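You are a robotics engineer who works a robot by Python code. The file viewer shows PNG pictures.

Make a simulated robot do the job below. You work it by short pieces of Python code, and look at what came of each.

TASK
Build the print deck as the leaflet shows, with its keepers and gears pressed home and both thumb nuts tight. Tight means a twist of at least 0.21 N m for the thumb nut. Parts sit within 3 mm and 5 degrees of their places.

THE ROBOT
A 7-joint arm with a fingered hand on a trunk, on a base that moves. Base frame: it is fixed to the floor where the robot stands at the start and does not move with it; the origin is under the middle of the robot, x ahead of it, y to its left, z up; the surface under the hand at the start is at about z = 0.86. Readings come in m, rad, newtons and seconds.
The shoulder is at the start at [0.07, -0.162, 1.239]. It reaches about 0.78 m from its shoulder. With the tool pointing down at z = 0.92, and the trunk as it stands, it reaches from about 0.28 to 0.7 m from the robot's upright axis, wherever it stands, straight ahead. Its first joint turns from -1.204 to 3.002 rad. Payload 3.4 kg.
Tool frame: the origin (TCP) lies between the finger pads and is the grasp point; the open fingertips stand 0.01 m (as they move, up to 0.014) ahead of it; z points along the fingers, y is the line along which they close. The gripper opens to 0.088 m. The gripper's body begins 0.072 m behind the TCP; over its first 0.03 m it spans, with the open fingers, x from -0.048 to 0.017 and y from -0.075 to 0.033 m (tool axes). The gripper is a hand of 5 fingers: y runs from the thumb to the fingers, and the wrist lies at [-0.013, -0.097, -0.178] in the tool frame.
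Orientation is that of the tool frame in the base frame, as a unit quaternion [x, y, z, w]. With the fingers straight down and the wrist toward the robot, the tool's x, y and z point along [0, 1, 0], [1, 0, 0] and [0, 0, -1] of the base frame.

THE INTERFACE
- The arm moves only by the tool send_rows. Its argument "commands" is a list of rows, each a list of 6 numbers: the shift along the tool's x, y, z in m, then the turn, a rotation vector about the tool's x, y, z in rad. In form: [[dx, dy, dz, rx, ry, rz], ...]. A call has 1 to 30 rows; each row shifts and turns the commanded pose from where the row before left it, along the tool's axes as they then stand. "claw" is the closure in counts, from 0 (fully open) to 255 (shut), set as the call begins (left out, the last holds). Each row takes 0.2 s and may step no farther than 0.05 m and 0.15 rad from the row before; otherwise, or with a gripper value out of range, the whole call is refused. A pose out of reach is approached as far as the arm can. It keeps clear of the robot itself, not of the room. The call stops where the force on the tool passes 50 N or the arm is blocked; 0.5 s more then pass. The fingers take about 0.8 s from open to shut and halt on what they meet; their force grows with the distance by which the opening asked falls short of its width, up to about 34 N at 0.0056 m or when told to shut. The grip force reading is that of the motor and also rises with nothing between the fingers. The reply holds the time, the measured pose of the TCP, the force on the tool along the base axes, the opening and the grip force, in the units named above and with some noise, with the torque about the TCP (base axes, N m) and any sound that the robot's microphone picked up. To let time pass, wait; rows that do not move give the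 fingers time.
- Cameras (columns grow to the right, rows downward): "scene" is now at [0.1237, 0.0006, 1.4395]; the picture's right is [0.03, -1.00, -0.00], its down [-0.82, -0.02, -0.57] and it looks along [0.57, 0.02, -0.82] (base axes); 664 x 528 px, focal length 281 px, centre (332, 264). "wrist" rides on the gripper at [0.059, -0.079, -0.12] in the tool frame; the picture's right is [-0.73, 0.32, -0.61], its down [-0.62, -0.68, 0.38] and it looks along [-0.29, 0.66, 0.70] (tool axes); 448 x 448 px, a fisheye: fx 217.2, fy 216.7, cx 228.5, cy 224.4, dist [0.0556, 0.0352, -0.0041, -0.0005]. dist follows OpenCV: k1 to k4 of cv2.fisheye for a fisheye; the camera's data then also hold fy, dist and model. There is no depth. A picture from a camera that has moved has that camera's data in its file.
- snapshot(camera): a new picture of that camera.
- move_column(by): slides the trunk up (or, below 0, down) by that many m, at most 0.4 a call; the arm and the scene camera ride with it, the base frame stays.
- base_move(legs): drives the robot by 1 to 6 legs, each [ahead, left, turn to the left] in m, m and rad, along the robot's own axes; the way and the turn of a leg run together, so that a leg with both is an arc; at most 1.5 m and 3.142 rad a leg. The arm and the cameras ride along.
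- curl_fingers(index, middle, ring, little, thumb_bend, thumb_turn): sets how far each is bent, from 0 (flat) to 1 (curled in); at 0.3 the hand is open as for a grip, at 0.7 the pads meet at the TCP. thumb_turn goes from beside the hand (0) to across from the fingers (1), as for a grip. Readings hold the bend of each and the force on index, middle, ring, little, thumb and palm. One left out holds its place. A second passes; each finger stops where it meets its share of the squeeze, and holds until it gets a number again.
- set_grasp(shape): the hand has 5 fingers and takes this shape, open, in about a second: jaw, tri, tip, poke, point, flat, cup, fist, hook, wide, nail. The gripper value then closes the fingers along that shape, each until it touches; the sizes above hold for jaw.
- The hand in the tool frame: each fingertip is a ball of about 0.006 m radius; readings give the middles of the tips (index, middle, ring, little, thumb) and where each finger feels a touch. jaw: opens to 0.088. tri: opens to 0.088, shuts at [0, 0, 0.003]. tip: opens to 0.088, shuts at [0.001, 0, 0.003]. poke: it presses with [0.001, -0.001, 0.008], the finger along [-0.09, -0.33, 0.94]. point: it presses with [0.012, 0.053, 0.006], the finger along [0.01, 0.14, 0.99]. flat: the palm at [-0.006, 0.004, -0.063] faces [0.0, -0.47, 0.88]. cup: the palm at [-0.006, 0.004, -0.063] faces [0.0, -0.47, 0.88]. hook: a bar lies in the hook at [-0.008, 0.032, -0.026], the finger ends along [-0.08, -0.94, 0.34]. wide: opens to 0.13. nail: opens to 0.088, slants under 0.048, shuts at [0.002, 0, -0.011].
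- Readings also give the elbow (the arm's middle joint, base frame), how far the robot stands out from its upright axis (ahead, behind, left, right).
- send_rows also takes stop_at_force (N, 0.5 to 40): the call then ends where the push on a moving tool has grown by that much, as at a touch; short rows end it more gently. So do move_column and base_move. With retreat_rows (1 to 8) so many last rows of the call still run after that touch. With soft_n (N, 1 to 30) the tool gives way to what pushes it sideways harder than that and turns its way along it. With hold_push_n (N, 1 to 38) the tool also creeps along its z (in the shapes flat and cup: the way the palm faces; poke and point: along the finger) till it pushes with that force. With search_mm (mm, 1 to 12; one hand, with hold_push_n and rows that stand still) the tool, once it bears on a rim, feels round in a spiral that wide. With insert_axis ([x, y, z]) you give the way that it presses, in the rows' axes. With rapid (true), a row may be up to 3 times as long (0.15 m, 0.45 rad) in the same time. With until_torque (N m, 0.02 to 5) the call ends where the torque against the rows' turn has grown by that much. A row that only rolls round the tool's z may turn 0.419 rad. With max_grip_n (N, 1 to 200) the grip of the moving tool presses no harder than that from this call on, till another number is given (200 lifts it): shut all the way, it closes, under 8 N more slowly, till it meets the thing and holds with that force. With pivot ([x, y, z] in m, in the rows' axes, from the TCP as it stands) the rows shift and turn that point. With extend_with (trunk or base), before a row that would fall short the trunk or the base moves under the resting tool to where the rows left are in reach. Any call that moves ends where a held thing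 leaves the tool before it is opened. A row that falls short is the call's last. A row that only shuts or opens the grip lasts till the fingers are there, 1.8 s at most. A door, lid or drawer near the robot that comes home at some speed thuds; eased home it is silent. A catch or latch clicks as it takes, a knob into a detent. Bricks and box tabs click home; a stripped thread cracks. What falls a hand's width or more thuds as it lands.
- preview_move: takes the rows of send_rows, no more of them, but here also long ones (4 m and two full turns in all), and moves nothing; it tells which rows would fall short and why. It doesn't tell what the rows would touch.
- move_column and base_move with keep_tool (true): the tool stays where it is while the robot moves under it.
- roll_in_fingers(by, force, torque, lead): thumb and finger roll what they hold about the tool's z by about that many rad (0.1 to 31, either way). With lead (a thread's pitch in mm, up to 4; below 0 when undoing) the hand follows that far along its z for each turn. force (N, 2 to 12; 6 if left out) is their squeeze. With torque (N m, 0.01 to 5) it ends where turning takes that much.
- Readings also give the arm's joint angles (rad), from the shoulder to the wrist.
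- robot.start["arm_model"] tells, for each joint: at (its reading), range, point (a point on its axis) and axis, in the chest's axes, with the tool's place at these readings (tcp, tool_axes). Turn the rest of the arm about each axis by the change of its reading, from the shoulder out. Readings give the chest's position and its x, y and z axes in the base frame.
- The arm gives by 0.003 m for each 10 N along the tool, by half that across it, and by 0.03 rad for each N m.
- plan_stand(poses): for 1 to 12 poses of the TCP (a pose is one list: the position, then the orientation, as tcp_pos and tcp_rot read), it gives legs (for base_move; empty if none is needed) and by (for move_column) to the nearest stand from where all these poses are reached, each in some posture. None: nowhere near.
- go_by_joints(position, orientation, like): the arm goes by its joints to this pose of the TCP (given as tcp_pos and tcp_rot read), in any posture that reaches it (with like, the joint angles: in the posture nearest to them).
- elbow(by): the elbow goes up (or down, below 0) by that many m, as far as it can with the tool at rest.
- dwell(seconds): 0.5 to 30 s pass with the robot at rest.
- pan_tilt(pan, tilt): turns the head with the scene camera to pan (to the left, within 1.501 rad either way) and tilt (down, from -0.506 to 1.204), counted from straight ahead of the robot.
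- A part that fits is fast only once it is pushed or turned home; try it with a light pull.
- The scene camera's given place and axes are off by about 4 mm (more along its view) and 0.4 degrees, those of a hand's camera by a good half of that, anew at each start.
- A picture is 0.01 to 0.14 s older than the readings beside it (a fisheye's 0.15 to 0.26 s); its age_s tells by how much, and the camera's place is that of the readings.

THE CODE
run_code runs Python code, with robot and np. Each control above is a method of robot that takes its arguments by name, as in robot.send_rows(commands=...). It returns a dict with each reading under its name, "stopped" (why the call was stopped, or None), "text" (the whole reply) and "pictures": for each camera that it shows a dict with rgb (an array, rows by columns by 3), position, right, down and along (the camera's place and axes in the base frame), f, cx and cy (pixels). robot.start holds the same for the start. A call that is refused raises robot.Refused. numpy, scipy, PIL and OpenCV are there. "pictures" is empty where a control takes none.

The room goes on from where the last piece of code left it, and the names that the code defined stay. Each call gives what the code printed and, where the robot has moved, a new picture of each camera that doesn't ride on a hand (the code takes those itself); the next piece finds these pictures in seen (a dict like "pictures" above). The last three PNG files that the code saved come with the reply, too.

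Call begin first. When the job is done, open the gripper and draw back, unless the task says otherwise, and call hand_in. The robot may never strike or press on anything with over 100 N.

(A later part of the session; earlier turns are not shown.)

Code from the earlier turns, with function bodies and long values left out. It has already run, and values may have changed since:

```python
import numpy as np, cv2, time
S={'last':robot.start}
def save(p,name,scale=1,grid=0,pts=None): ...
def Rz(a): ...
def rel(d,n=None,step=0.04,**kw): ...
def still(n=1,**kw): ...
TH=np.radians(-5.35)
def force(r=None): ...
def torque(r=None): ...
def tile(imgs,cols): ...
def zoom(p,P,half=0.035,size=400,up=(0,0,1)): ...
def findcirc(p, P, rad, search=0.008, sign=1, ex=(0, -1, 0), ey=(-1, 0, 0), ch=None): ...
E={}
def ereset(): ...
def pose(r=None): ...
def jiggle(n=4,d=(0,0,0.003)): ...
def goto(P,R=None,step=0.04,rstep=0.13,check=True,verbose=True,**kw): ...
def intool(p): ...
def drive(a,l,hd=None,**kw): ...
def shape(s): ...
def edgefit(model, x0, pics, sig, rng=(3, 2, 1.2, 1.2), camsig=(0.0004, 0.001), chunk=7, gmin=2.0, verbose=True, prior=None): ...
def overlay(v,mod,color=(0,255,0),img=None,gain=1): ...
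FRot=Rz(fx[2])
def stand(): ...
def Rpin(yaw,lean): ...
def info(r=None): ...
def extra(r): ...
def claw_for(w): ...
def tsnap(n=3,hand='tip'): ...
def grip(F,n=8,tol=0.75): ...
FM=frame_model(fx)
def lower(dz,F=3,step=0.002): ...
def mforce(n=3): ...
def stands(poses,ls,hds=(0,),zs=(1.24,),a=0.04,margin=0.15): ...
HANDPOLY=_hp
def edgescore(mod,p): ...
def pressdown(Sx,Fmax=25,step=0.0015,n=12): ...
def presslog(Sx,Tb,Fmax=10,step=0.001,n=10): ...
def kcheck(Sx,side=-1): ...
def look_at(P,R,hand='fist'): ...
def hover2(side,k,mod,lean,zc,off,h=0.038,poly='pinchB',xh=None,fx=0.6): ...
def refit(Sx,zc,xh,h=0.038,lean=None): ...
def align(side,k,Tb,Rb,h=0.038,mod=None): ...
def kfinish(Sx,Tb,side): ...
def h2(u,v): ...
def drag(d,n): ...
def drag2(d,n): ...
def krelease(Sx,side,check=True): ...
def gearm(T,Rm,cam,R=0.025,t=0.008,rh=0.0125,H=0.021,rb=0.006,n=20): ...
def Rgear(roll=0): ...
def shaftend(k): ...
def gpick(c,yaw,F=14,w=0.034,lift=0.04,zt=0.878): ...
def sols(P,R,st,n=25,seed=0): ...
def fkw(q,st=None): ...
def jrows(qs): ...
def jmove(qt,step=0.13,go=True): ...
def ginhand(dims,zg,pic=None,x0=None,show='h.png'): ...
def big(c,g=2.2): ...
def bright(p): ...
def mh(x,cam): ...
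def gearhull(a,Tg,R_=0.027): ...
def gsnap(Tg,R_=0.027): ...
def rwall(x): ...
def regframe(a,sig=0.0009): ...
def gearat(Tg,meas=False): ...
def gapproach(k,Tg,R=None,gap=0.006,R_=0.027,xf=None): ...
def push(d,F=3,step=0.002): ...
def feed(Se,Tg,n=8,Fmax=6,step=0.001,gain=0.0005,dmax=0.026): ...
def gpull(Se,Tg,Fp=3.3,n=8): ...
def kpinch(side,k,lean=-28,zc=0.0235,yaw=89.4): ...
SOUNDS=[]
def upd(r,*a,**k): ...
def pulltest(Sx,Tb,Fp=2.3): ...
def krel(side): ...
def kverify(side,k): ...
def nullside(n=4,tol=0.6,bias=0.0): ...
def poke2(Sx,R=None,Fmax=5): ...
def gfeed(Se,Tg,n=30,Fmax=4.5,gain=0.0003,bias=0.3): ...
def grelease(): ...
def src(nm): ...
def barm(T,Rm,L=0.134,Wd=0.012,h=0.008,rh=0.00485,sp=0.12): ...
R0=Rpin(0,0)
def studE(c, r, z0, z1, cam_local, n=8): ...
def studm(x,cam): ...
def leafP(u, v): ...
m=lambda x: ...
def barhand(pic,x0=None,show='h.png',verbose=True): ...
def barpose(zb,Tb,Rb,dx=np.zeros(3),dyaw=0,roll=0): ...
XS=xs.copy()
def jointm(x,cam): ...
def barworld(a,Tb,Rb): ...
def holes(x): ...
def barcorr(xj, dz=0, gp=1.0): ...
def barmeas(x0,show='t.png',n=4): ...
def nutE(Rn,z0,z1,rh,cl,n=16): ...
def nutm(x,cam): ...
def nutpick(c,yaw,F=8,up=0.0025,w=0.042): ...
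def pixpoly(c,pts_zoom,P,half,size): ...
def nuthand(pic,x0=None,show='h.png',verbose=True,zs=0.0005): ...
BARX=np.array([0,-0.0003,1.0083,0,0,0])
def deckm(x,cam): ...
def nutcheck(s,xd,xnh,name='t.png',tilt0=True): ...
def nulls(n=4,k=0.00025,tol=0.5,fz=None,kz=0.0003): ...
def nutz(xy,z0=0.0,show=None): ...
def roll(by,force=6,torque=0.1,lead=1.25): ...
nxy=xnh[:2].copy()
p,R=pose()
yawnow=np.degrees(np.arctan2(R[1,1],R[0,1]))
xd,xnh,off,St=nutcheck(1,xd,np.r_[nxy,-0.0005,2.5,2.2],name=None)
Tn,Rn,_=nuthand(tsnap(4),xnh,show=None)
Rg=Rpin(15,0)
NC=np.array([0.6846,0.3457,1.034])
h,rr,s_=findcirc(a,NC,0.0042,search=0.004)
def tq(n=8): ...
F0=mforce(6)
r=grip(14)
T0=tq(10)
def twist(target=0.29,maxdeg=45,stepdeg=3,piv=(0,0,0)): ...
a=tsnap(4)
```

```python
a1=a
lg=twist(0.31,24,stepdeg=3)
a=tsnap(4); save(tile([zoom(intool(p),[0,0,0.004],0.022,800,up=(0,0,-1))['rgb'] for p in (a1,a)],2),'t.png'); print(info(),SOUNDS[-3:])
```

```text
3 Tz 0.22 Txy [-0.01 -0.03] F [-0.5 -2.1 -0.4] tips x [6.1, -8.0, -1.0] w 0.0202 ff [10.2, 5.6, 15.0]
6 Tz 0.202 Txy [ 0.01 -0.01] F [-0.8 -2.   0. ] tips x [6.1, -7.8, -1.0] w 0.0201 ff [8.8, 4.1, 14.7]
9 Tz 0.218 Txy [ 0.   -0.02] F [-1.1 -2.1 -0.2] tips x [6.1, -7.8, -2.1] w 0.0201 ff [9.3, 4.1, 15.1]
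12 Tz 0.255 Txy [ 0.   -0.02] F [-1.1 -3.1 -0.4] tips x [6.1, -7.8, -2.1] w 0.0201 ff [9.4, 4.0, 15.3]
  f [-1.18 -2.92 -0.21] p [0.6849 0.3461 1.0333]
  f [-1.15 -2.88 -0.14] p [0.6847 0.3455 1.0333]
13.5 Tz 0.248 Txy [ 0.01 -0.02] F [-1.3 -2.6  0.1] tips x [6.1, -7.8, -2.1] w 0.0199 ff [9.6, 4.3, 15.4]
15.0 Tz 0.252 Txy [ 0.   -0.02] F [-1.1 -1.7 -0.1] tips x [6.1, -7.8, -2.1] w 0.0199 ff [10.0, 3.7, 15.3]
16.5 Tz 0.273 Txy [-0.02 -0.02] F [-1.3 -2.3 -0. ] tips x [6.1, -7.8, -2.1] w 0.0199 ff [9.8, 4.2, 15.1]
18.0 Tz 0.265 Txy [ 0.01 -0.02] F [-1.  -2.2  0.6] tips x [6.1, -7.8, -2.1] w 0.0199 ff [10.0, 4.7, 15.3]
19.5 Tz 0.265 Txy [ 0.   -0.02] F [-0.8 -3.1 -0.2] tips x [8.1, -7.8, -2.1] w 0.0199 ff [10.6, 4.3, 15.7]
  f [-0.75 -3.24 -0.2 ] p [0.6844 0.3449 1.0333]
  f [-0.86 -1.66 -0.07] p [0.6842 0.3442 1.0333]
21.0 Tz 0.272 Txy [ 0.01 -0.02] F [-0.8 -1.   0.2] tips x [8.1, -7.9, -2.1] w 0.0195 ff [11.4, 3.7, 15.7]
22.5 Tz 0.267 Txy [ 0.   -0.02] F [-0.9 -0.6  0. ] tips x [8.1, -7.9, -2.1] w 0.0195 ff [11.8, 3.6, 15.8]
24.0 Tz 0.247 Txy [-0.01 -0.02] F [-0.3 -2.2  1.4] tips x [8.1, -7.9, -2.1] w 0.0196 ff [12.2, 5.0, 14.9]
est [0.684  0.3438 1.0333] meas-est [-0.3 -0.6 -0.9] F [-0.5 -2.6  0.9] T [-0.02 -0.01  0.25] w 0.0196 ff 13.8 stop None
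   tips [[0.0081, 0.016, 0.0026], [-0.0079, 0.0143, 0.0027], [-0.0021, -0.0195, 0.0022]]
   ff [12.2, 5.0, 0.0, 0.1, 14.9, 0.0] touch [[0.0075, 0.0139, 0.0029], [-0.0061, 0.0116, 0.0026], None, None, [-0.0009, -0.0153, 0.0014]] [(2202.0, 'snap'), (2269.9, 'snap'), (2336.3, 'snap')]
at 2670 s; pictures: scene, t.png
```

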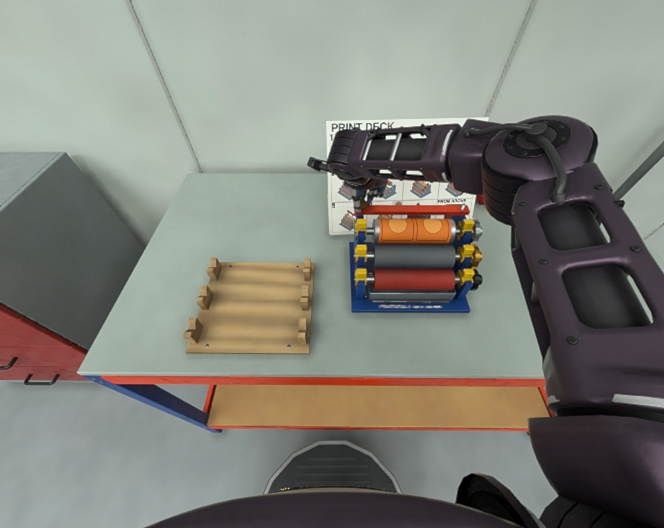

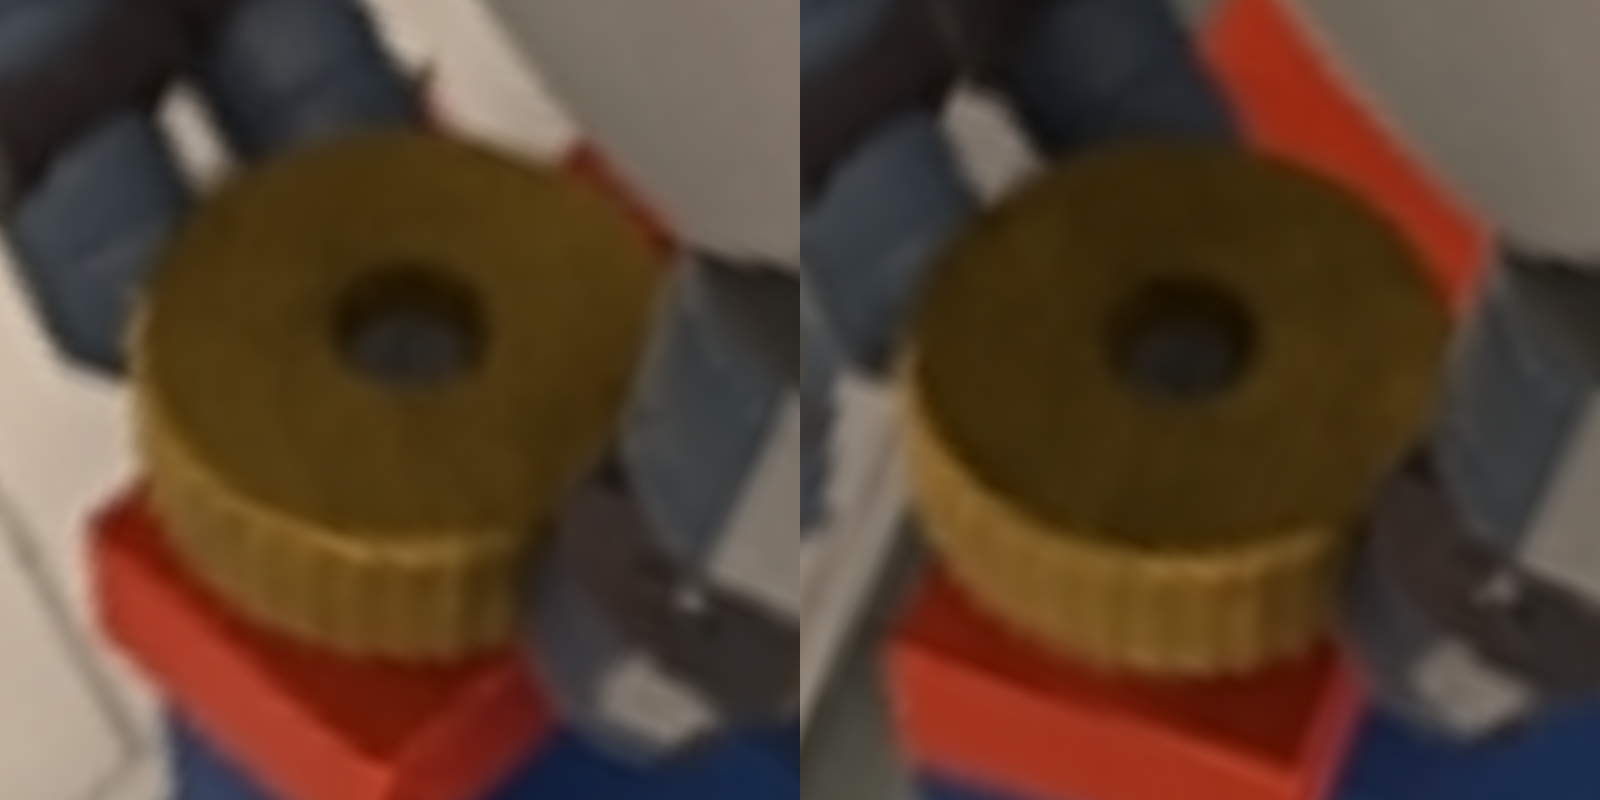

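```python
r=still(5,claw=claw_for(0.038)); print(tq(8))
Rg=Rpin(12,0); goto([0.6846,0.3456,1.0333],Rg,rstep=0.08,verbose=False); jiggle(2); goto([0.6846,0.3456,1.0333],Rg,verbose=False)
F0=mforce(6); E['F0']=F0
r=grip(18,tol=0.9); print(info(r),extra(r)); nulls(3)
print(tq(8)); a1=tsnap(4)
lg=twist(0.315,27,stepdeg=3)
a=tsnap(4); save(tile([zoom(intool(p),[0,0,0.004],0.022,800,up=(0,0,-1))['rgb'] for p in (a1,a)],2),'t.png'); print(info(),SOUNDS[-2:])
```

```text
(array([-0.0082,  0.0068, -0.0012]), array([ 0.014 , -0.1493, -0.025 ]), np.float64(0.018328597873268973))
est [0.6847 0.3456 1.0332] meas-est [ 1.3  0.7 -0.9] F [ 1.1  2.4 -0.3] T [ 0.01  0.02 -0.01] w 0.0201 ff 12.9 stop None
   tips [[0.0076, 0.0151, 0.0039], [-0.0074, 0.0146, 0.002], [-0.0001, -0.0201, 0.0019]]
   ff [7.2, 6.0, 0.0, 0.0, 11.7, 0.0] touch [[0.0066, 0.0121, 0.0042], [-0.0063, 0.0127, 0.0035], None, None, [0.0001, -0.0166, 0.0013]] mean force: [0.72, 0.71, -0.13]
  f [ 0.98  0.82 -0.09] p [0.6847 0.3456 1.0332]
  f [0.3  0.72 0.07] p [0.6849 0.3459 1.0332]
  f [-0.48  0.1  -0.13] p [0.685  0.346  1.0332]
(array([-0.009 , -0.0109, -0.0037]), array([-0.7292,  0.1451,  0.15  ]), np.float64(0.009921567416492215))
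3 Tz 0.095 Txy [ 0.01 -0.03] F [-1.5  0.9  0.4] tips x [7.5, -7.9, -1.2] w 0.0177 ff [9.0, 7.5, 18.0]
6 Tz 0.15 Txy [ 0.01 -0.04] F [-0.5  1.1  0.3] tips x [7.5, -7.6, -1.0] w 0.0177 ff [9.8, 8.2, 18.1]
9 Tz 0.272 Txy [ 0.01 -0.03] F [-1.   1.8  0.1] tips x [6.8, -7.9, 0.2] w 0.0179 ff [12.6, 7.1, 18.8]
10.5 Tz 0.285 Txy [ 0.03 -0.02] F [-1.1  0.9  0. ] tips x [6.8, -7.9, 0.2] w 0.0178 ff [13.0, 7.3, 19.1]
12.0 Tz 0.155 Txy [-0.   -0.04] F [-0.9  2.5  0.1] tips x [8.4, -8.8, 1.2] w 0.018 ff [10.3, 10.3, 17.7]
15.0 Tz 0.055 Txy [-0.   -0.04] F [-0.4  4.5  0.4] tips x [8.4, -8.8, 0.3] w 0.0175 ff [8.9, 9.8, 16.6]
  f [-0.46  4.22  0.41] p [0.6849 0.3461 1.0331]
  f [-0.98  3.59  0.1 ] p [0.6848 0.3467 1.0331]
18.0 Tz 0.063 Txy [ 0.02 -0.  ] F [0.4 3.  0.4] tips x [7.8, -5.4, -0.6] w 0.0183 ff [10.0, 11.1, 17.2]
  f [ 0.5   2.82 -0.16] p [0.6846 0.3474 1.0331]
  f [-0.36  1.09  0.06] p [0.6847 0.348  1.0331]
21.0 Tz 0.215 Txy [ 0.01 -0.01] F [-0.4  2.5 -0.1] tips x [8.4, -8.2, -1.2] w 0.0184 ff [10.4, 9.1, 17.2]
24.0 Tz 0.267 Txy [ 0.03 -0.06] F [ 0.3  2.9 -0.2] tips x [7.9, -7.8, -0.2] w 0.0184 ff [11.1, 9.8, 17.0]
25.5 Tz -0.072 Txy [-0.   -0.01] F [4.9 7.9 0.5] tips x [7.6, -5.7, 4.8] w 0.0178 ff [3.1, 12.9, 20.1]
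  f [4.59 9.29 0.08] p [0.6847 0.348  1.0331]
  f [3.56 9.12 0.  ] p [0.6853 0.3486 1.0331]
28.5 Tz -0.118 Txy [ 0.03 -0.  ] F [4.1 9.8 0. ] tips x [8.0, -5.7, 2.0] w 0.0178 ff [1.8, 12.8, 18.8]
  f [4.18 9.57 0.25] p [0.6859 0.3492 1.0331]
  f [3.74 9.04 0.15] p [0.6865 0.3498 1.0331]
est [0.6871 0.3504 1.0331] meas-est [0.7 3.8 0.4] F [2.3 8.4 0.5] T [ 0.01  0.02 -0.1 ] w 0.0176 ff 17.4 stop None
   tips [[0.0068, 0.0089, 0.0023], [-0.0057, 0.0169, 0.0028], [0.002, -0.0149, 0.0027]]
   ff [1.1, 12.4, 0.0, 0.1, 18.7, 0.1] touch [[0.0045, 0.0057, 0.0016], [-0.006, 0.0137, 0.0031], None, None, [0.0002, -0.0129, 0.0016]] [(2269.9, 'snap'), (2336.3, 'snap')]
at 2734 s; pictures: scene, t.png
```

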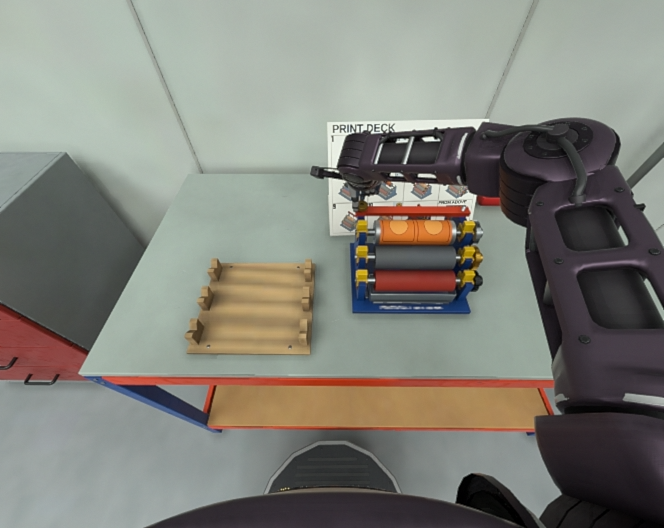

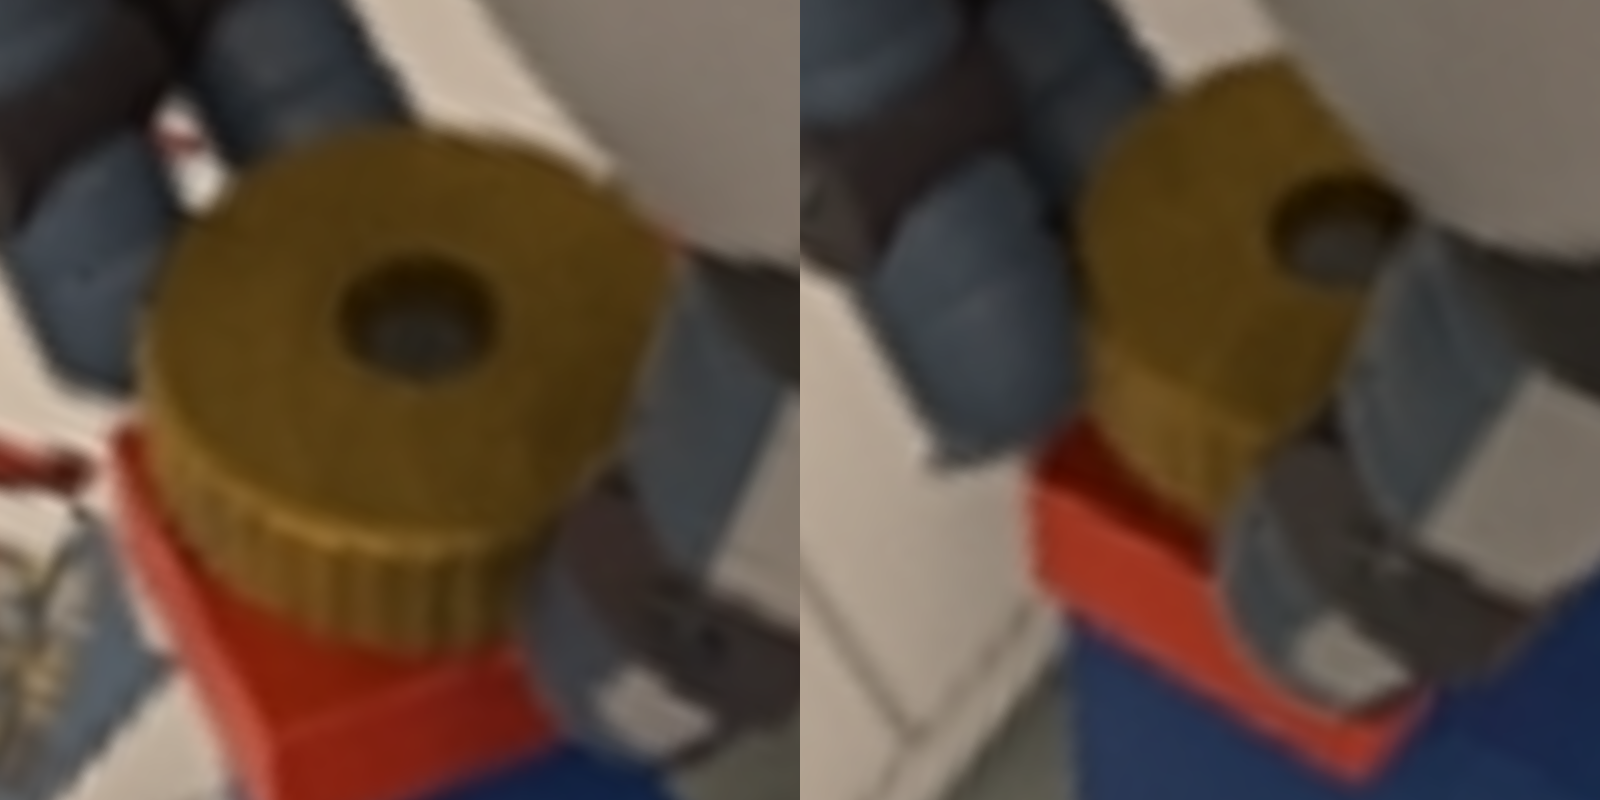

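```python
r=still(6,claw=claw_for(0.040)); print(info(r)); print(tq(5))
r=rel([0,0,0.035],n=10,stop_at_force=3); print(info(r)[:130])
ereset(); goto([0.6846,0.3459,1.075],R0,verbose=False); jiggle(3)
a=tsnap(4); a['hand']=HANDPOLY['triG']
def regdeck(pics,x0):
    def m(x,cam):
        Ed,occ,T,Rm=jointm(np.r_[x[:4],x[4],x[5],BARX[2],x[6],0,0],cam)
        return Ed+[e for e in FM[0] if max(e[0][2],e[1][2])<0.95],occ,T,Rm
    m.percam=True
    best=None
    for dx,dy in ((0,0),(-0.003,0),(0,-0.003),(-0.003,-0.004)):
        x,_,sd=edgefit(m,x0+[dx,dy,0,0,0,0,0],pics,[0.004,0.004,0.0006,1.0,0.0004,0.0004,0.2],rng=(5,3,2,1.2,1.2),camsig=None,chunk=5,verbose=False)
        s_=sum(edgescore(m(x,p['position']),p) for p in pics)
        if best is None or s_>best[0]: best=(s_,x)
    x=best[1]; print('deck',(x[:3]*1000).round(2),x[3].round(2),(x[4:6]*1000).round(2),round(best[0])); return x,m
xd2,m=regdeck([a],xd)
save(overlay(zoom(a,[0.62,0.25,0.98],0.17,1200),m(xd2,a['position']),gain=1.3),'t.png'); print(SOUNDS[-2:])
```

```text
est [0.6872 0.3505 1.0332] meas-est [1.2 2.2 1.4] F [0.9 0.4 0.7] T [ 0.01 -0.01  0.  ] w 0.0408 ff 0.0 stop None
   tips [[0.007, 0.0258, 0.0027], [-0.0064, 0.0271, 0.0037], [-0.0002, -0.0271, 0.0025]]
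   ff [0.0, 0.1, 0.0, 0.0, 0.1, 0.0] touch None
(array([-0.0082,  0.0012,  0.002 ]), array([ 0.0765, -0.1736,  0.16  ]), np.float64(0.03919183588453085))
est [0.6872 0.3504 1.0682] meas-est [ 0.7 -0.6  0.5] F [-0.   0.2  0. ] T [-0.02 -0.01 -0.03] w 0.0408 ff 0.0 stop None
   tips [[
deck [1.74 0.46 0.72] -0.25 [ 0.01 -1.2 ] 4059
[(2269.9, 'snap'), (2336.3, 'snap')]
at 2743 s; pictures: scene, t.png
```

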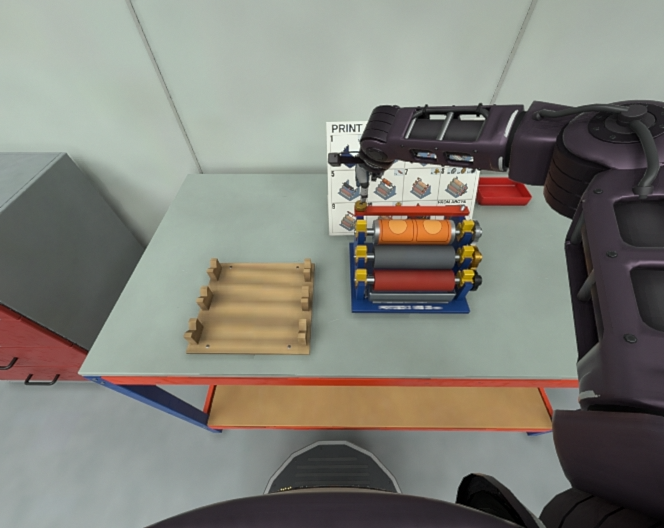

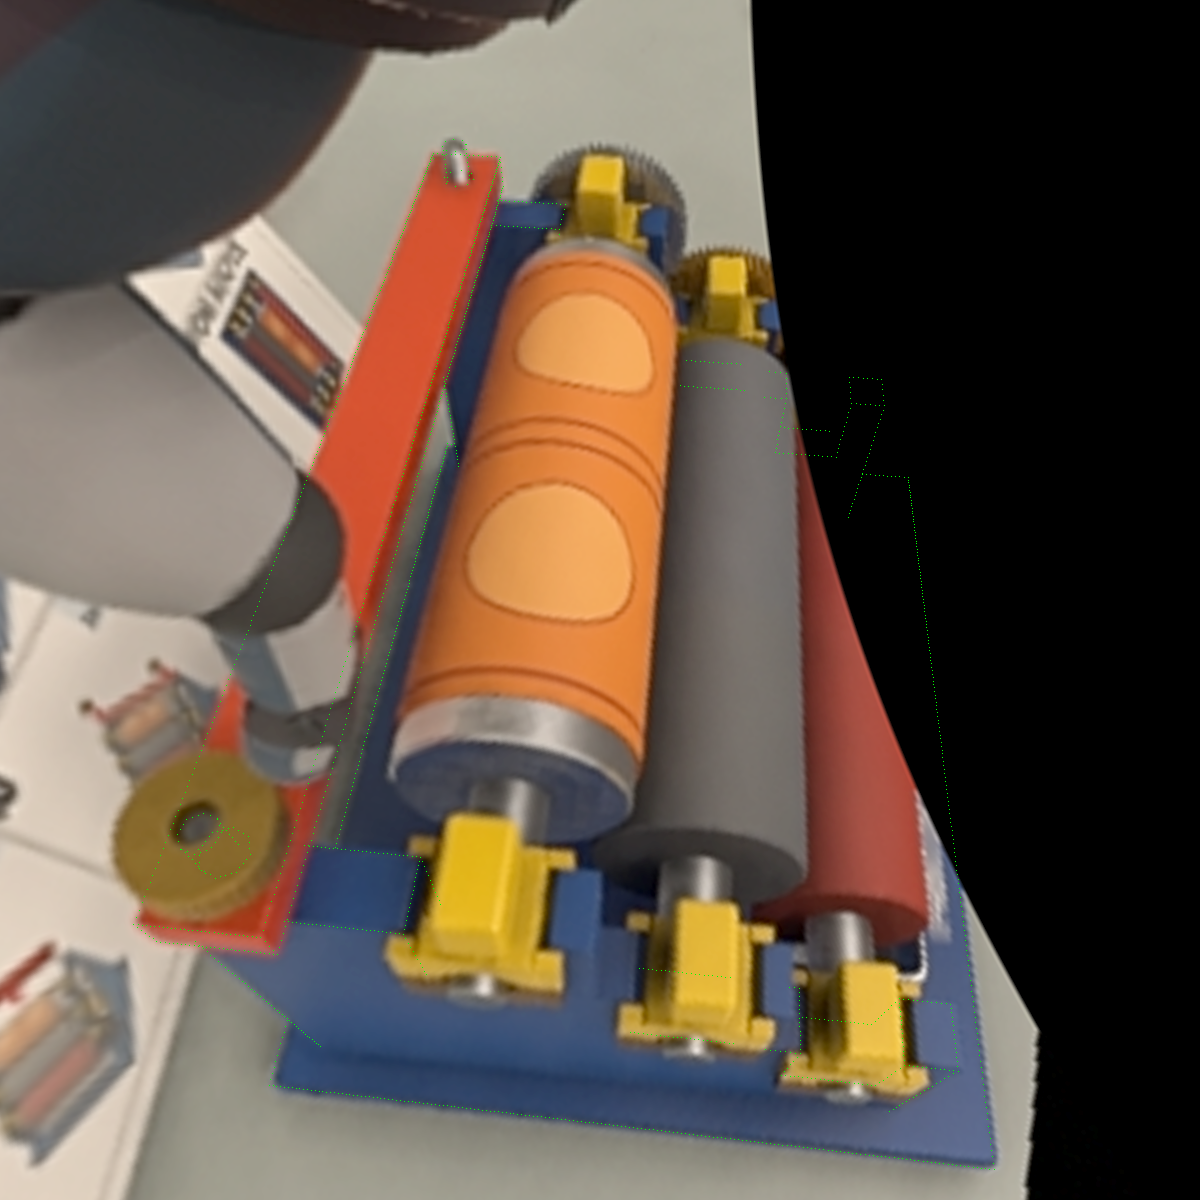

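```python
def twist(target=0.26,maxdeg=24,stepdeg=2.5,piv=(0,0,0),n=6):
    tot=0; log=[]
    while tot<maxdeg:
        last=log[-1][1] if log else 0
        d=stepdeg if last<target-0.06 else 1.2
        p,R=pose(); C=p+R@np.array(piv); dR=Rz(-d)
        goto(C+dR@(p-C),dR@R,verbose=False); tot+=d
        T,F,sd=tq(n); t=S['last']['fingertips']
        log.append((tot,T[2])); print(round(tot,1),'Tz',T[2].round(3),'F',(F-F0).round(1),'tips x',[round(t[i][0]*1000,1) for i in (0,1,4)],'w',S['last']['gripper_width'],'ff',[S['last']['finger forces'][i] for i in (0,1,4)])
        if T[2]>=target-0.008:
            T,F,sd=tq(12); print('   held',T.round(3))
            if T[2]>=target-0.012: return log,T[2]
        if np.hypot(*(F-F0)[:2])>4 or T[2]<max(l[1] for l in log)-0.07: print('slip: stop'); break
    return log,None
def nutgrip(NC,yaw,F=14):
    global F0
    Rg=Rpin(yaw,0); still(3,claw=claw_for(0.040),max_grip_n=F)
    goto(NC+[0,0,0.018],Rg,verbose=False); jiggle(3); goto(NC+[0,0,0.018],Rg,verbose=False)
    a=tsnap(4); h,rr,s_=findcirc(a,NC,0.0042,search=0.004); print('hole',h.round(4),round(rr,4))
    assert np.linalg.norm(h-NC)<0.003
    goto(np.r_[(h[:2]+NC[:2])/2+[0.0002,0],NC[2]+0.018],Rg,verbose=False)
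    F0=mforce(6); E['F0']=F0
    r=lower(0.019,2,step=0.002); assert not r['stopped']
    for i in range(8):
        r=still(3,claw=255,max_grip_n=F)
        if r['finger_force']>0.93*F: break
    print(info(r),extra(r)); nulls(3); print(tq(8)[0].round(3))
NC=np.array([0.6846,0.3459,1.034]); NCL=NC.copy()
nutgrip(NC,10,14)
lg,ok=twist(0.255,21)
r=still(5,claw=claw_for(0.040)); print(ok,tq(8)[0].round(3))
r=rel([0,0,0.05],n=10,stop_at_force=3); print(info(r)[:130],SOUNDS[-1:])
```

```text
hole [0.6867 0.3443 1.034 ] 0.0044
est [0.6857 0.3451 1.0331] meas-est [0.3 0.5 0.4] F [0.6 0.6 0.1] T [0.04 0.   0.02] w 0.0234 ff 14.2 stop None
   tips [[0.0067, 0.0159, 0.0024], [-0.0071, 0.0155, 0.0027], [0.0004, -0.0202, 0.0023]]
   ff [6.2, 7.2, 0.0, 0.0, 12.4, 0.0] touch [[0.0052, 0.0133, 0.003], [-0.0063, 0.0124, 0.0033], None, None, [-0.0004, -0.0154, 0.0023]] mean force: [-0.1, 0.32, -0.04]
  f [ 0.13 -0.1  -0.06] p [0.6857 0.3451 1.0331]
[-0.009  0.002  0.017]
2.5 Tz 0.065 F [-0.5  0.4 -0.2] tips x [7.2, -7.1, 0.0] w 0.0208 ff [6.3, 6.3, 13.1]
5.0 Tz 0.095 F [-0.6 -2.7  1.1] tips x [7.2, -7.1, -0.3] w 0.021 ff [6.6, 7.0, 14.0]
7.5 Tz 0.135 F [-0.4 -3.  -0. ] tips x [7.2, -7.1, 0.0] w 0.0203 ff [6.2, 5.9, 13.4]
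10.0 Tz 0.183 F [-0.7 -3.4  0.1] tips x [7.2, -7.1, 0.0] w 0.0203 ff [6.5, 5.8, 14.0]
12.5 Tz 0.233 F [-0.2 -3.4 -0.2] tips x [6.3, -6.5, 0.0] w 0.0203 ff [7.5, 5.6, 14.6]
13.7 Tz 0.227 F [-0.3 -4.1 -0.2] tips x [6.3, -6.5, 0.0] w 0.0202 ff [7.5, 5.6, 14.8]
slip: stop
None [-0.009  0.002  0.006]
est [0.6855 0.3451 1.0831] meas-est [-1.1  0.5  0.3] F [-0.2 -0.3 -0.1] T [-0.01 -0.01 -0.04] w 0.0397 ff 0.1 stop None
   tips [[ [(2336.3, 'snap')]
at 2779 s; pictures: scene
```

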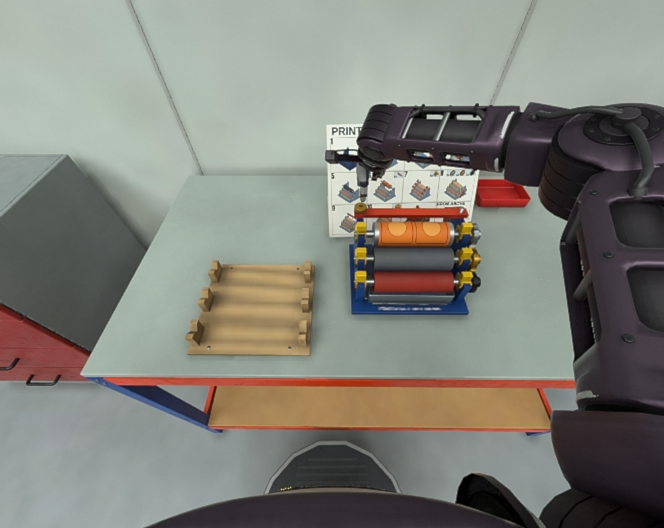

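```python
NC=np.array([0.6852,0.3453,1.034])
nutgrip(NC,5,17)
lg,ok=twist(0.262,15,stepdeg=2.2)
r=still(5,claw=claw_for(0.040)); print(ok,tq(10)[0].round(3))
r=rel([0,0,0.05],n=10,stop_at_force=3); print(info(r)[:130],SOUNDS[-1:])
```

```text
hole [0.6863 0.3442 1.034 ] 0.0043
est [0.6861 0.3448 1.033 ] meas-est [1.1 0.2 0.3] F [ 0.7 -0.7 -0.4] T [ 0.01 -0.01  0.03] w 0.0187 ff 16.6 stop None
   tips [[0.0067, 0.0151, 0.0045], [-0.0093, 0.0121, 0.0023], [-0.0001, -0.0219, 0.0018]]
   ff [9.4, 5.7, 0.0, 0.0, 14.8, 0.0] touch [[0.0062, 0.0122, 0.004], [-0.0062, 0.0091, 0.0036], None, None, [0.0005, -0.0172, 0.0024]] mean force: [0.98, -0.68, 0.13]
  f [ 1.01 -0.66  0.29] p [0.6862 0.3447 1.033 ]
  f [ 1.16 -1.47  0.31] p [0.6864 0.3445 1.033 ]
  f [-0.66 -0.05  0.33] p [0.6867 0.3442 1.033 ]
[-0.012 -0.011 -0.018]
2.2 Tz 0.01 F [-0.7 -0.   0.5] tips x [7.1, -7.3, -0.5] w 0.0181 ff [9.6, 5.9, 15.7]
4.4 Tz 0.085 F [-0.9  0.7  1.4] tips x [7.1, -7.3, -0.5] w 0.0181 ff [10.3, 5.3, 16.2]
6.6 Tz 0.173 F [-1.2  0.5  0. ] tips x [7.1, -8.0, -0.8] w 0.0183 ff [10.8, 4.3, 16.5]
8.8 Tz 0.207 F [-1.2  0.7 -0.1] tips x [7.1, -8.0, -0.8] w 0.0178 ff [11.0, 4.6, 16.7]
10.0 Tz 0.242 F [-1.3 -1.4  0.3] tips x [7.1, -8.0, -0.8] w 0.0177 ff [11.0, 5.3, 17.2]
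11.2 Tz 0.28 F [-0.5 -1.1  1.4] tips x [7.1, -8.0, -1.0] w 0.0178 ff [12.0, 5.3, 18.2]
   held [ 0.005 -0.02   0.265]
0.26500000000000007 [-0.011 -0.014 -0.006]
est [0.6865 0.3441 1.083 ] meas-est [0.3 0.1 0.3] F [ 0.5  0.1 -0.6] T [ 0.   -0.01  0.01] w 0.0405 ff 0.1 stop None
   tips [[0.0 [(2336.3, 'snap')]
at 2822 s; pictures: scene
```

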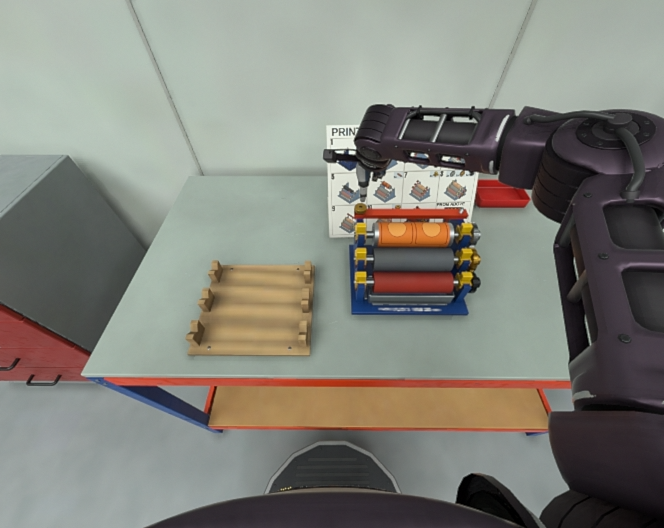

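```python
E['F0']=np.zeros(3)
goto([0.62,0.25,1.12],R0,verbose=False); shape('tip'); still(5,claw=claw_for(0.044),max_grip_n=8)
N2=np.array([0.5309,-0.4279,0.866])
stands([(N2+[0,0,dz],R0) for dz in (0.004,0.1,0.22)]+[(N2+[0.03,-0.055,0.05],R0)],[-0.2,-0.15,-0.1,-0.05,0,0.05],zs=(1.26,),a=0.04)
print(stand())
```

```text
z 1.26 hd 0 -0.20:0 -0.15:0 -0.10:0 -0.05:0 0.00:0 0.05:0
[0.0423 0.4156 0.2507 1.2723]
at 2826 s; pictures: scene
```

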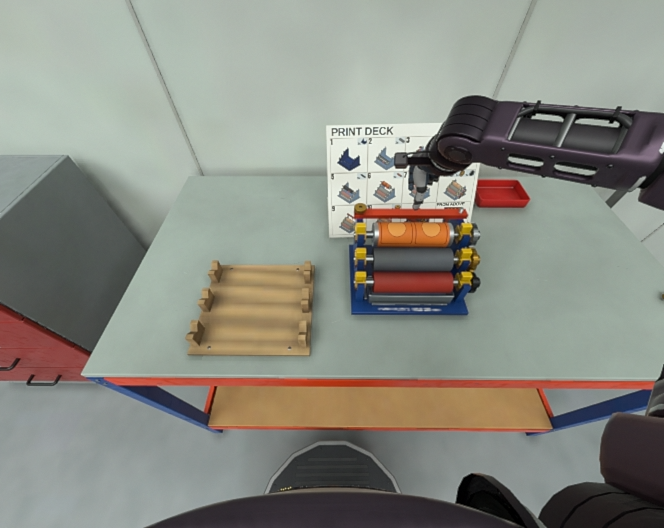

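```python
drive(0.04,-0.12,TH); print(stand())
goto([0.56,-0.43,1.08],R0,verbose=False); goto([0.55,-0.45,0.96],R0,verbose=False); ereset()
np2=[]
for P in ([0.56,-0.485,0.915],[0.515,-0.48,0.90]):
    goto([P[0],P[1],0.93],R0,verbose=False); goto(P,R0,verbose=False); jiggle(3); np2.append(tsnap(4))
goto([0.53,-0.43,0.93],R0,verbose=False)
hs=[findcirc(p,np.array([0.531,-0.428,0.8735]),0.0042,search=0.01)[0] for p in np2]; print(np.round(hs,4))
c0=np.mean(hs,0)
xn2,cs,sd=edgefit(nutm,np.array([c0[0],c0[1],0.0147,0.004,0.0135,0.0042]),np2,[0.002,0.002,0.0003,0.001,0.001,0.0003],rng=(4,2.5,1.5,1.2),chunk=4); print(xn2.round(5),sd.round(5))
save(tile([overlay(zoom(p,[xn2[0],xn2[1],0.866],0.025,550),nutm(xn2,p['position']),gain=1.5) for p in np2],2),'t.png'); print(info(),S['last']['joint angles'])
```

```text
drive None a,l,hd 0.0396 -0.1245 -4.98 est [ 0.6153 -0.2888  1.1214] meas-est [0. 0. 0.] F [ 0.4 -0.1  0.5] T [-0.01 -0.01 -0.01] w 0.0437 ff 0.0 stop None
[ 0.0399 -0.1262  0.3653  1.2733]
[[ 0.5302 -0.429   0.8735]
 [ 0.5301 -0.4281  0.8735]]
edgefit n 65 rms 0.61
[ 0.5302 -0.4285  0.0144  0.0041  0.0129  0.0041] [0.0004 0.0003 0.0001 0.0007 0.0007 0.0001]
est [ 0.53   -0.4301  0.93  ] meas-est [ 0.3 -1.2 -0.1] F [-0.2  0.3 -0.1] T [ 0.01 -0.01 -0.01] w 0.0437 ff 0.1 stop None
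   tips [[0.0004, 0.0283, 0.0033], [-0.0083, -0.0033, -0.0408], [-0.0002, -0.0292, 0.0029]]
   ff [0.0, 0.0, 0.0, 0.0, 0.0, 0.0] touch None [1.379, 1.218, -1.904, 1.838, 0.703, -0.677, 1.115]
at 2839 s; pictures: scene, t.png
```

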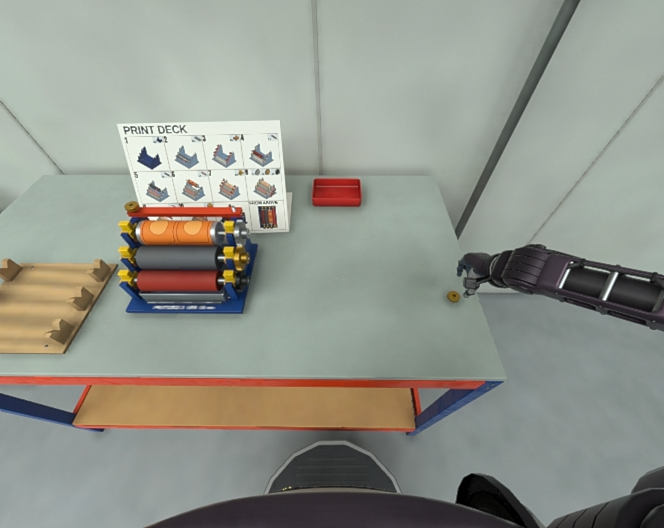

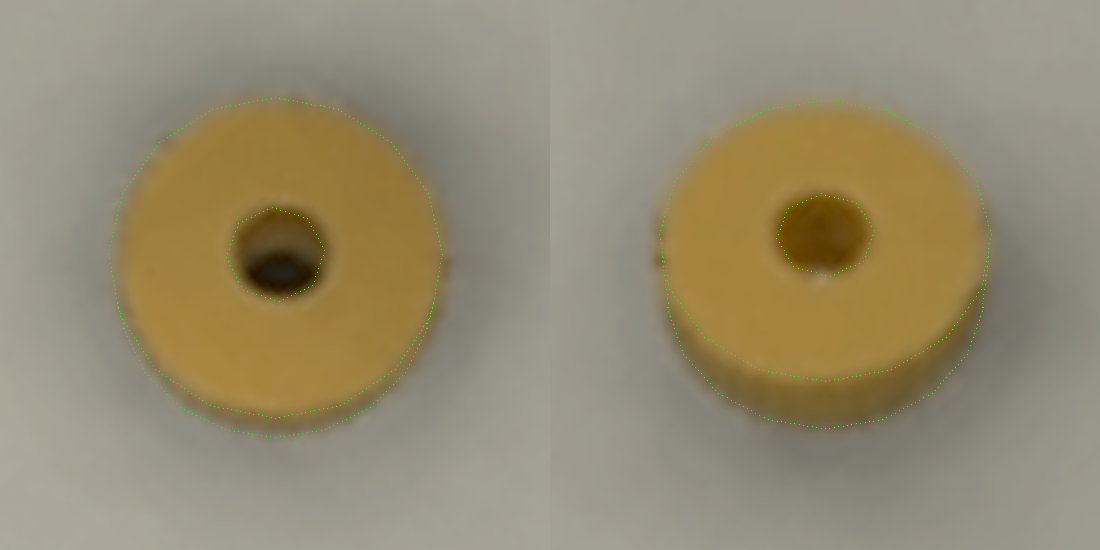

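```python
zg,a0=nutpick(xn2[:2],0)
Tn,Rn,xnh=nuthand(a0,show=None); a=tsnap(4); Tn,Rn,xnh=nuthand(a); print(zg)
```

```text
seen at [ 0.5315 -0.4288] assumed [ 0.5302 -0.4285]
est [ 0.5311 -0.4284  0.8706] meas-est [ 0.4 -0.8  0. ] F [-0.6  0.2 -0.3] T [-0.03 -0.01 -0.04] w 0.0426 ff 0 0.8706
est [ 0.5312 -0.4282  0.8731] meas-est [ 0.4  0.8 -0.2] F [ 0.2  0.  -0.1] T [0.02 0.03 0.03] w 0.026 ff 8.4 stop None
   tips [[-0.0003, 0.0178, 0.0034], [-0.0069, -0.0032, -0.0452], [-0.0004, -0.0199, 0.0026]]
   ff [7.3, 0.0, 0.0, 0.0, 7.4, 0.0] touch [[0.0007, 0.0141, 0.0022], None, None, None, [0.0008, -0.0156, 0.003]] mean force: [0.14, -0.27, 0.06]
[-0.16  0.06 -0.7 ] est [ 0.531  -0.4283  0.8927] meas-est [-1.  -0.6 -1.6] F [-1.4 -0.2 -1.9] T [-0.02 -0.01 -0.02] w 0.026 ff 8.1 stop None
   tips [[-0.0003, 0.0178, 0.0034], [-0.0069, -0.0022, -0.0489], [-0.0004, -0.0199, 0.0026]]
   ff [7.3, 0.1, 0.0, 0.1, 7.2, 0.0] touch [[-0.0003, 0.0141, 0.0037], None, None, None, [0.0012, -0.015, 0.0022]] mean force: [-0.15, 0.07, -0.7]
nut top in hand [ 0.08 -0.93  0.79] [3.48 0.45] sd [0.3  0.19 0.41] [1.09 1.08] score 598
nut top in hand [ 0.28 -0.84  0.86] [3.7  1.05] sd [0.29 0.19 0.4 ] [1.04 1.02] score 685
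0.8730557086825497
at 2853 s; pictures: scene, h.png
```

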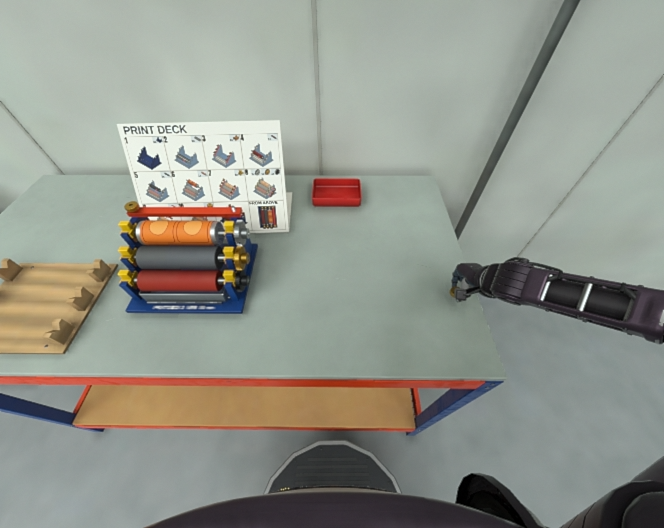

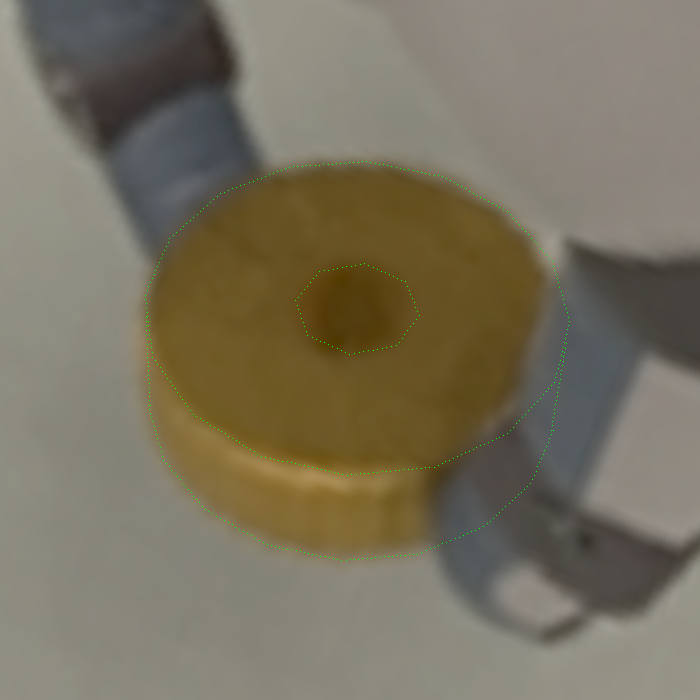

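```python
goto([0.54,-0.42,0.98],R0,step=0.02,verbose=False); goto([0.60,-0.30,1.10],R0,step=0.025,verbose=False)
drive(0.045,0.18,TH); print(stand())
goto([0.67,0.06,1.10],R0,step=0.025,verbose=False); ereset(); jiggle(3); d1=tsnap(4)
goto([0.68,0.105,1.075],R0,step=0.02,verbose=False); jiggle(4); d2=tsnap(4); print(info(),S['last']['joint angles'],S['last']["joints allow a turn about the tool's z of"])
for p in (d1,d2): p['hand']=[HANDPOLY['tip'],HANDPOLY['tipN'],np.array([[196,250],[240,250],[240,290],[196,290]])]
best=None
for yw in (0,-0.7,-1.4,-2.1):
    # turn about the left stud
    dR=Rz(yw); ls=FRot@np.array([XS[4],0.12,0]); sh=np.array([0.003,-0.001,0.0005])+ls-dR@ls
    xx,m=regdeck([d1,d2],np.r_[sh,yw-0.1,0,-0.001,0]); s_=sum(edgescore(m(xx,p['position']),p) for p in (d1,d2))
    if best is None or s_>best[0]: best=(s_,xx)
xd=best[1]; print(xd)
save(tile([overlay(zoom(p,[0.63,0.16,0.98],0.14,800,up=(1,0,0)),m(xd,p['position']),gain=1.3) for p in (d1,d2)],2),'t.png')
```

```text
drive None a,l,hd 0.0449 0.1831 -5.27 est [0.6059 0.0034 1.1002] meas-est [0. 0. 0.] F [ 0.1 -0.4  0. ] T [0.01 0.   0.01] w 0.0257 ff 8.1 stop None
[0.0467 0.1797 0.0788 1.2635]
est [0.6803 0.1053 1.0743] meas-est [ 0.1  0.7 -0.5] F [ 0.1  0.2 -1. ] T [0.02 0.   0.  ] w 0.0239 ff 7.9 stop None
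   tips [[-0.0003, 0.0178, 0.0034], [-0.0069, -0.0022, -0.0489], [-0.0005, -0.0188, 0.0024]]
   ff [7.5, 0.0, 0.0, 0.0, 7.6, 0.0] touch [[-0.0013, 0.0132, 0.0041], None, None, None, [-0.0005, -0.0147, 0.0022]] [1.62, 0.476, -1.669, 1.405, 1.063, -1.145, 1.065] [1.222, -1.396]
deck [ 0.55 -0.35  1.09] -0.04 [ 0.65 -0.47] 5707
deck [ 0.55 -0.35  1.09] -0.04 [ 0.65 -0.47] 5706
deck [ 0.56 -0.34  1.08] -0.05 [ 0.65 -0.47] 5705
deck [ 0.5  -0.32  0.8 ] -0.11 [ 0.2  -0.36] 5680
[ 0.0006 -0.0004  0.0011 -0.0398  0.0007 -0.0005 -0.0658]
at 2865 s; pictures: scene, t.png
```

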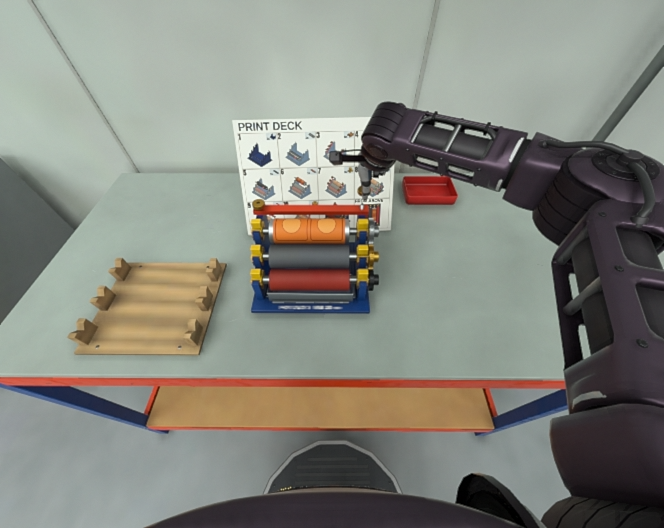

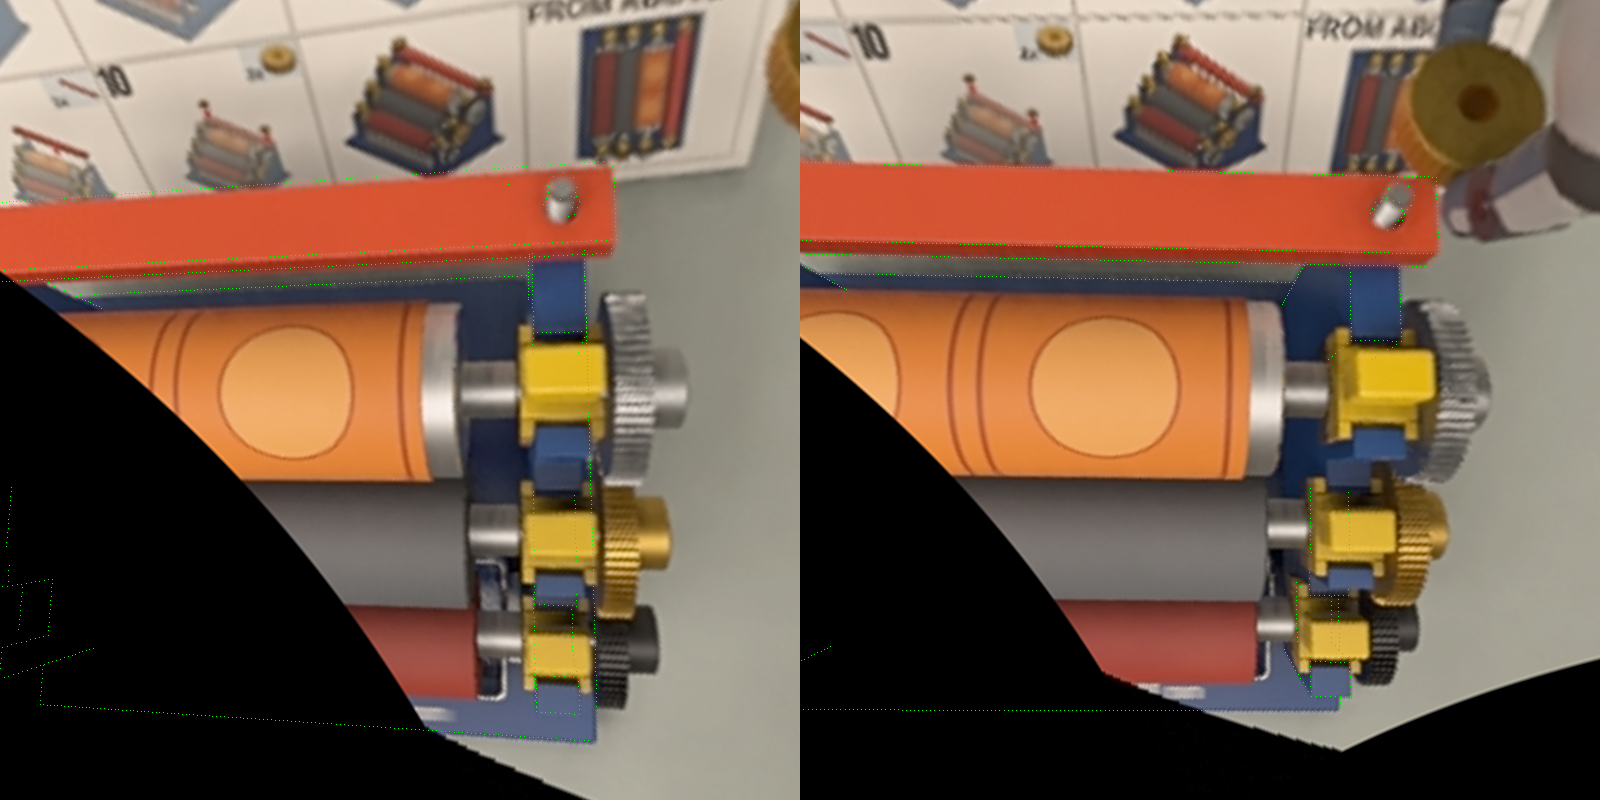

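```python
xd,xnh,off,St=nutcheck(-1,xd,xnh,name=None)
p,R=pose(); goto(p+[-off[0],-off[1],0.034-off[2]],R0,step=0.006,verbose=False); jiggle(3)
xd,xnh,off,St=nutcheck(-1,xd,xnh); print(info()[:120])
```

```text
nut top in hand [ 0.38 -1.32  0.82] [3.54 1.1 ] sd [0.29 0.22 0.41] [1.12 1.08] score 734
deck [ 1.22 -0.51  0.72] 0.09 [ 0.31 -0.37] sd [0.18 0.25 0.44] stud [0.6814 0.1059 1.0322] nut top - stud top [-0.66 -1.89 42.88] axis [ 1.  -3.3]
nut top in hand [ 0.37 -0.95  0.83] [4.41 0.49] sd [0.29 0.2  0.4 ] [1.08 1.11] score 752
deck [ 1.06 -0.74  1.15] 0.16 [ 0.56 -0.49] sd [0.18 0.26 0.46] stud [0.6813 0.1057 1.0327] nut top - stud top [-0.21  0.63 33.48] axis [ 0.4 -4.2]
est [0.6808 0.1073 1.0653] meas-est [-0.5  1.  -0.8] F [-0.6 -0.5  0. ] T [ 0.01 -0.01  0.02] w 0.0242 ff 7.8 stop None
at 2867 s; pictures: scene, t.png
```

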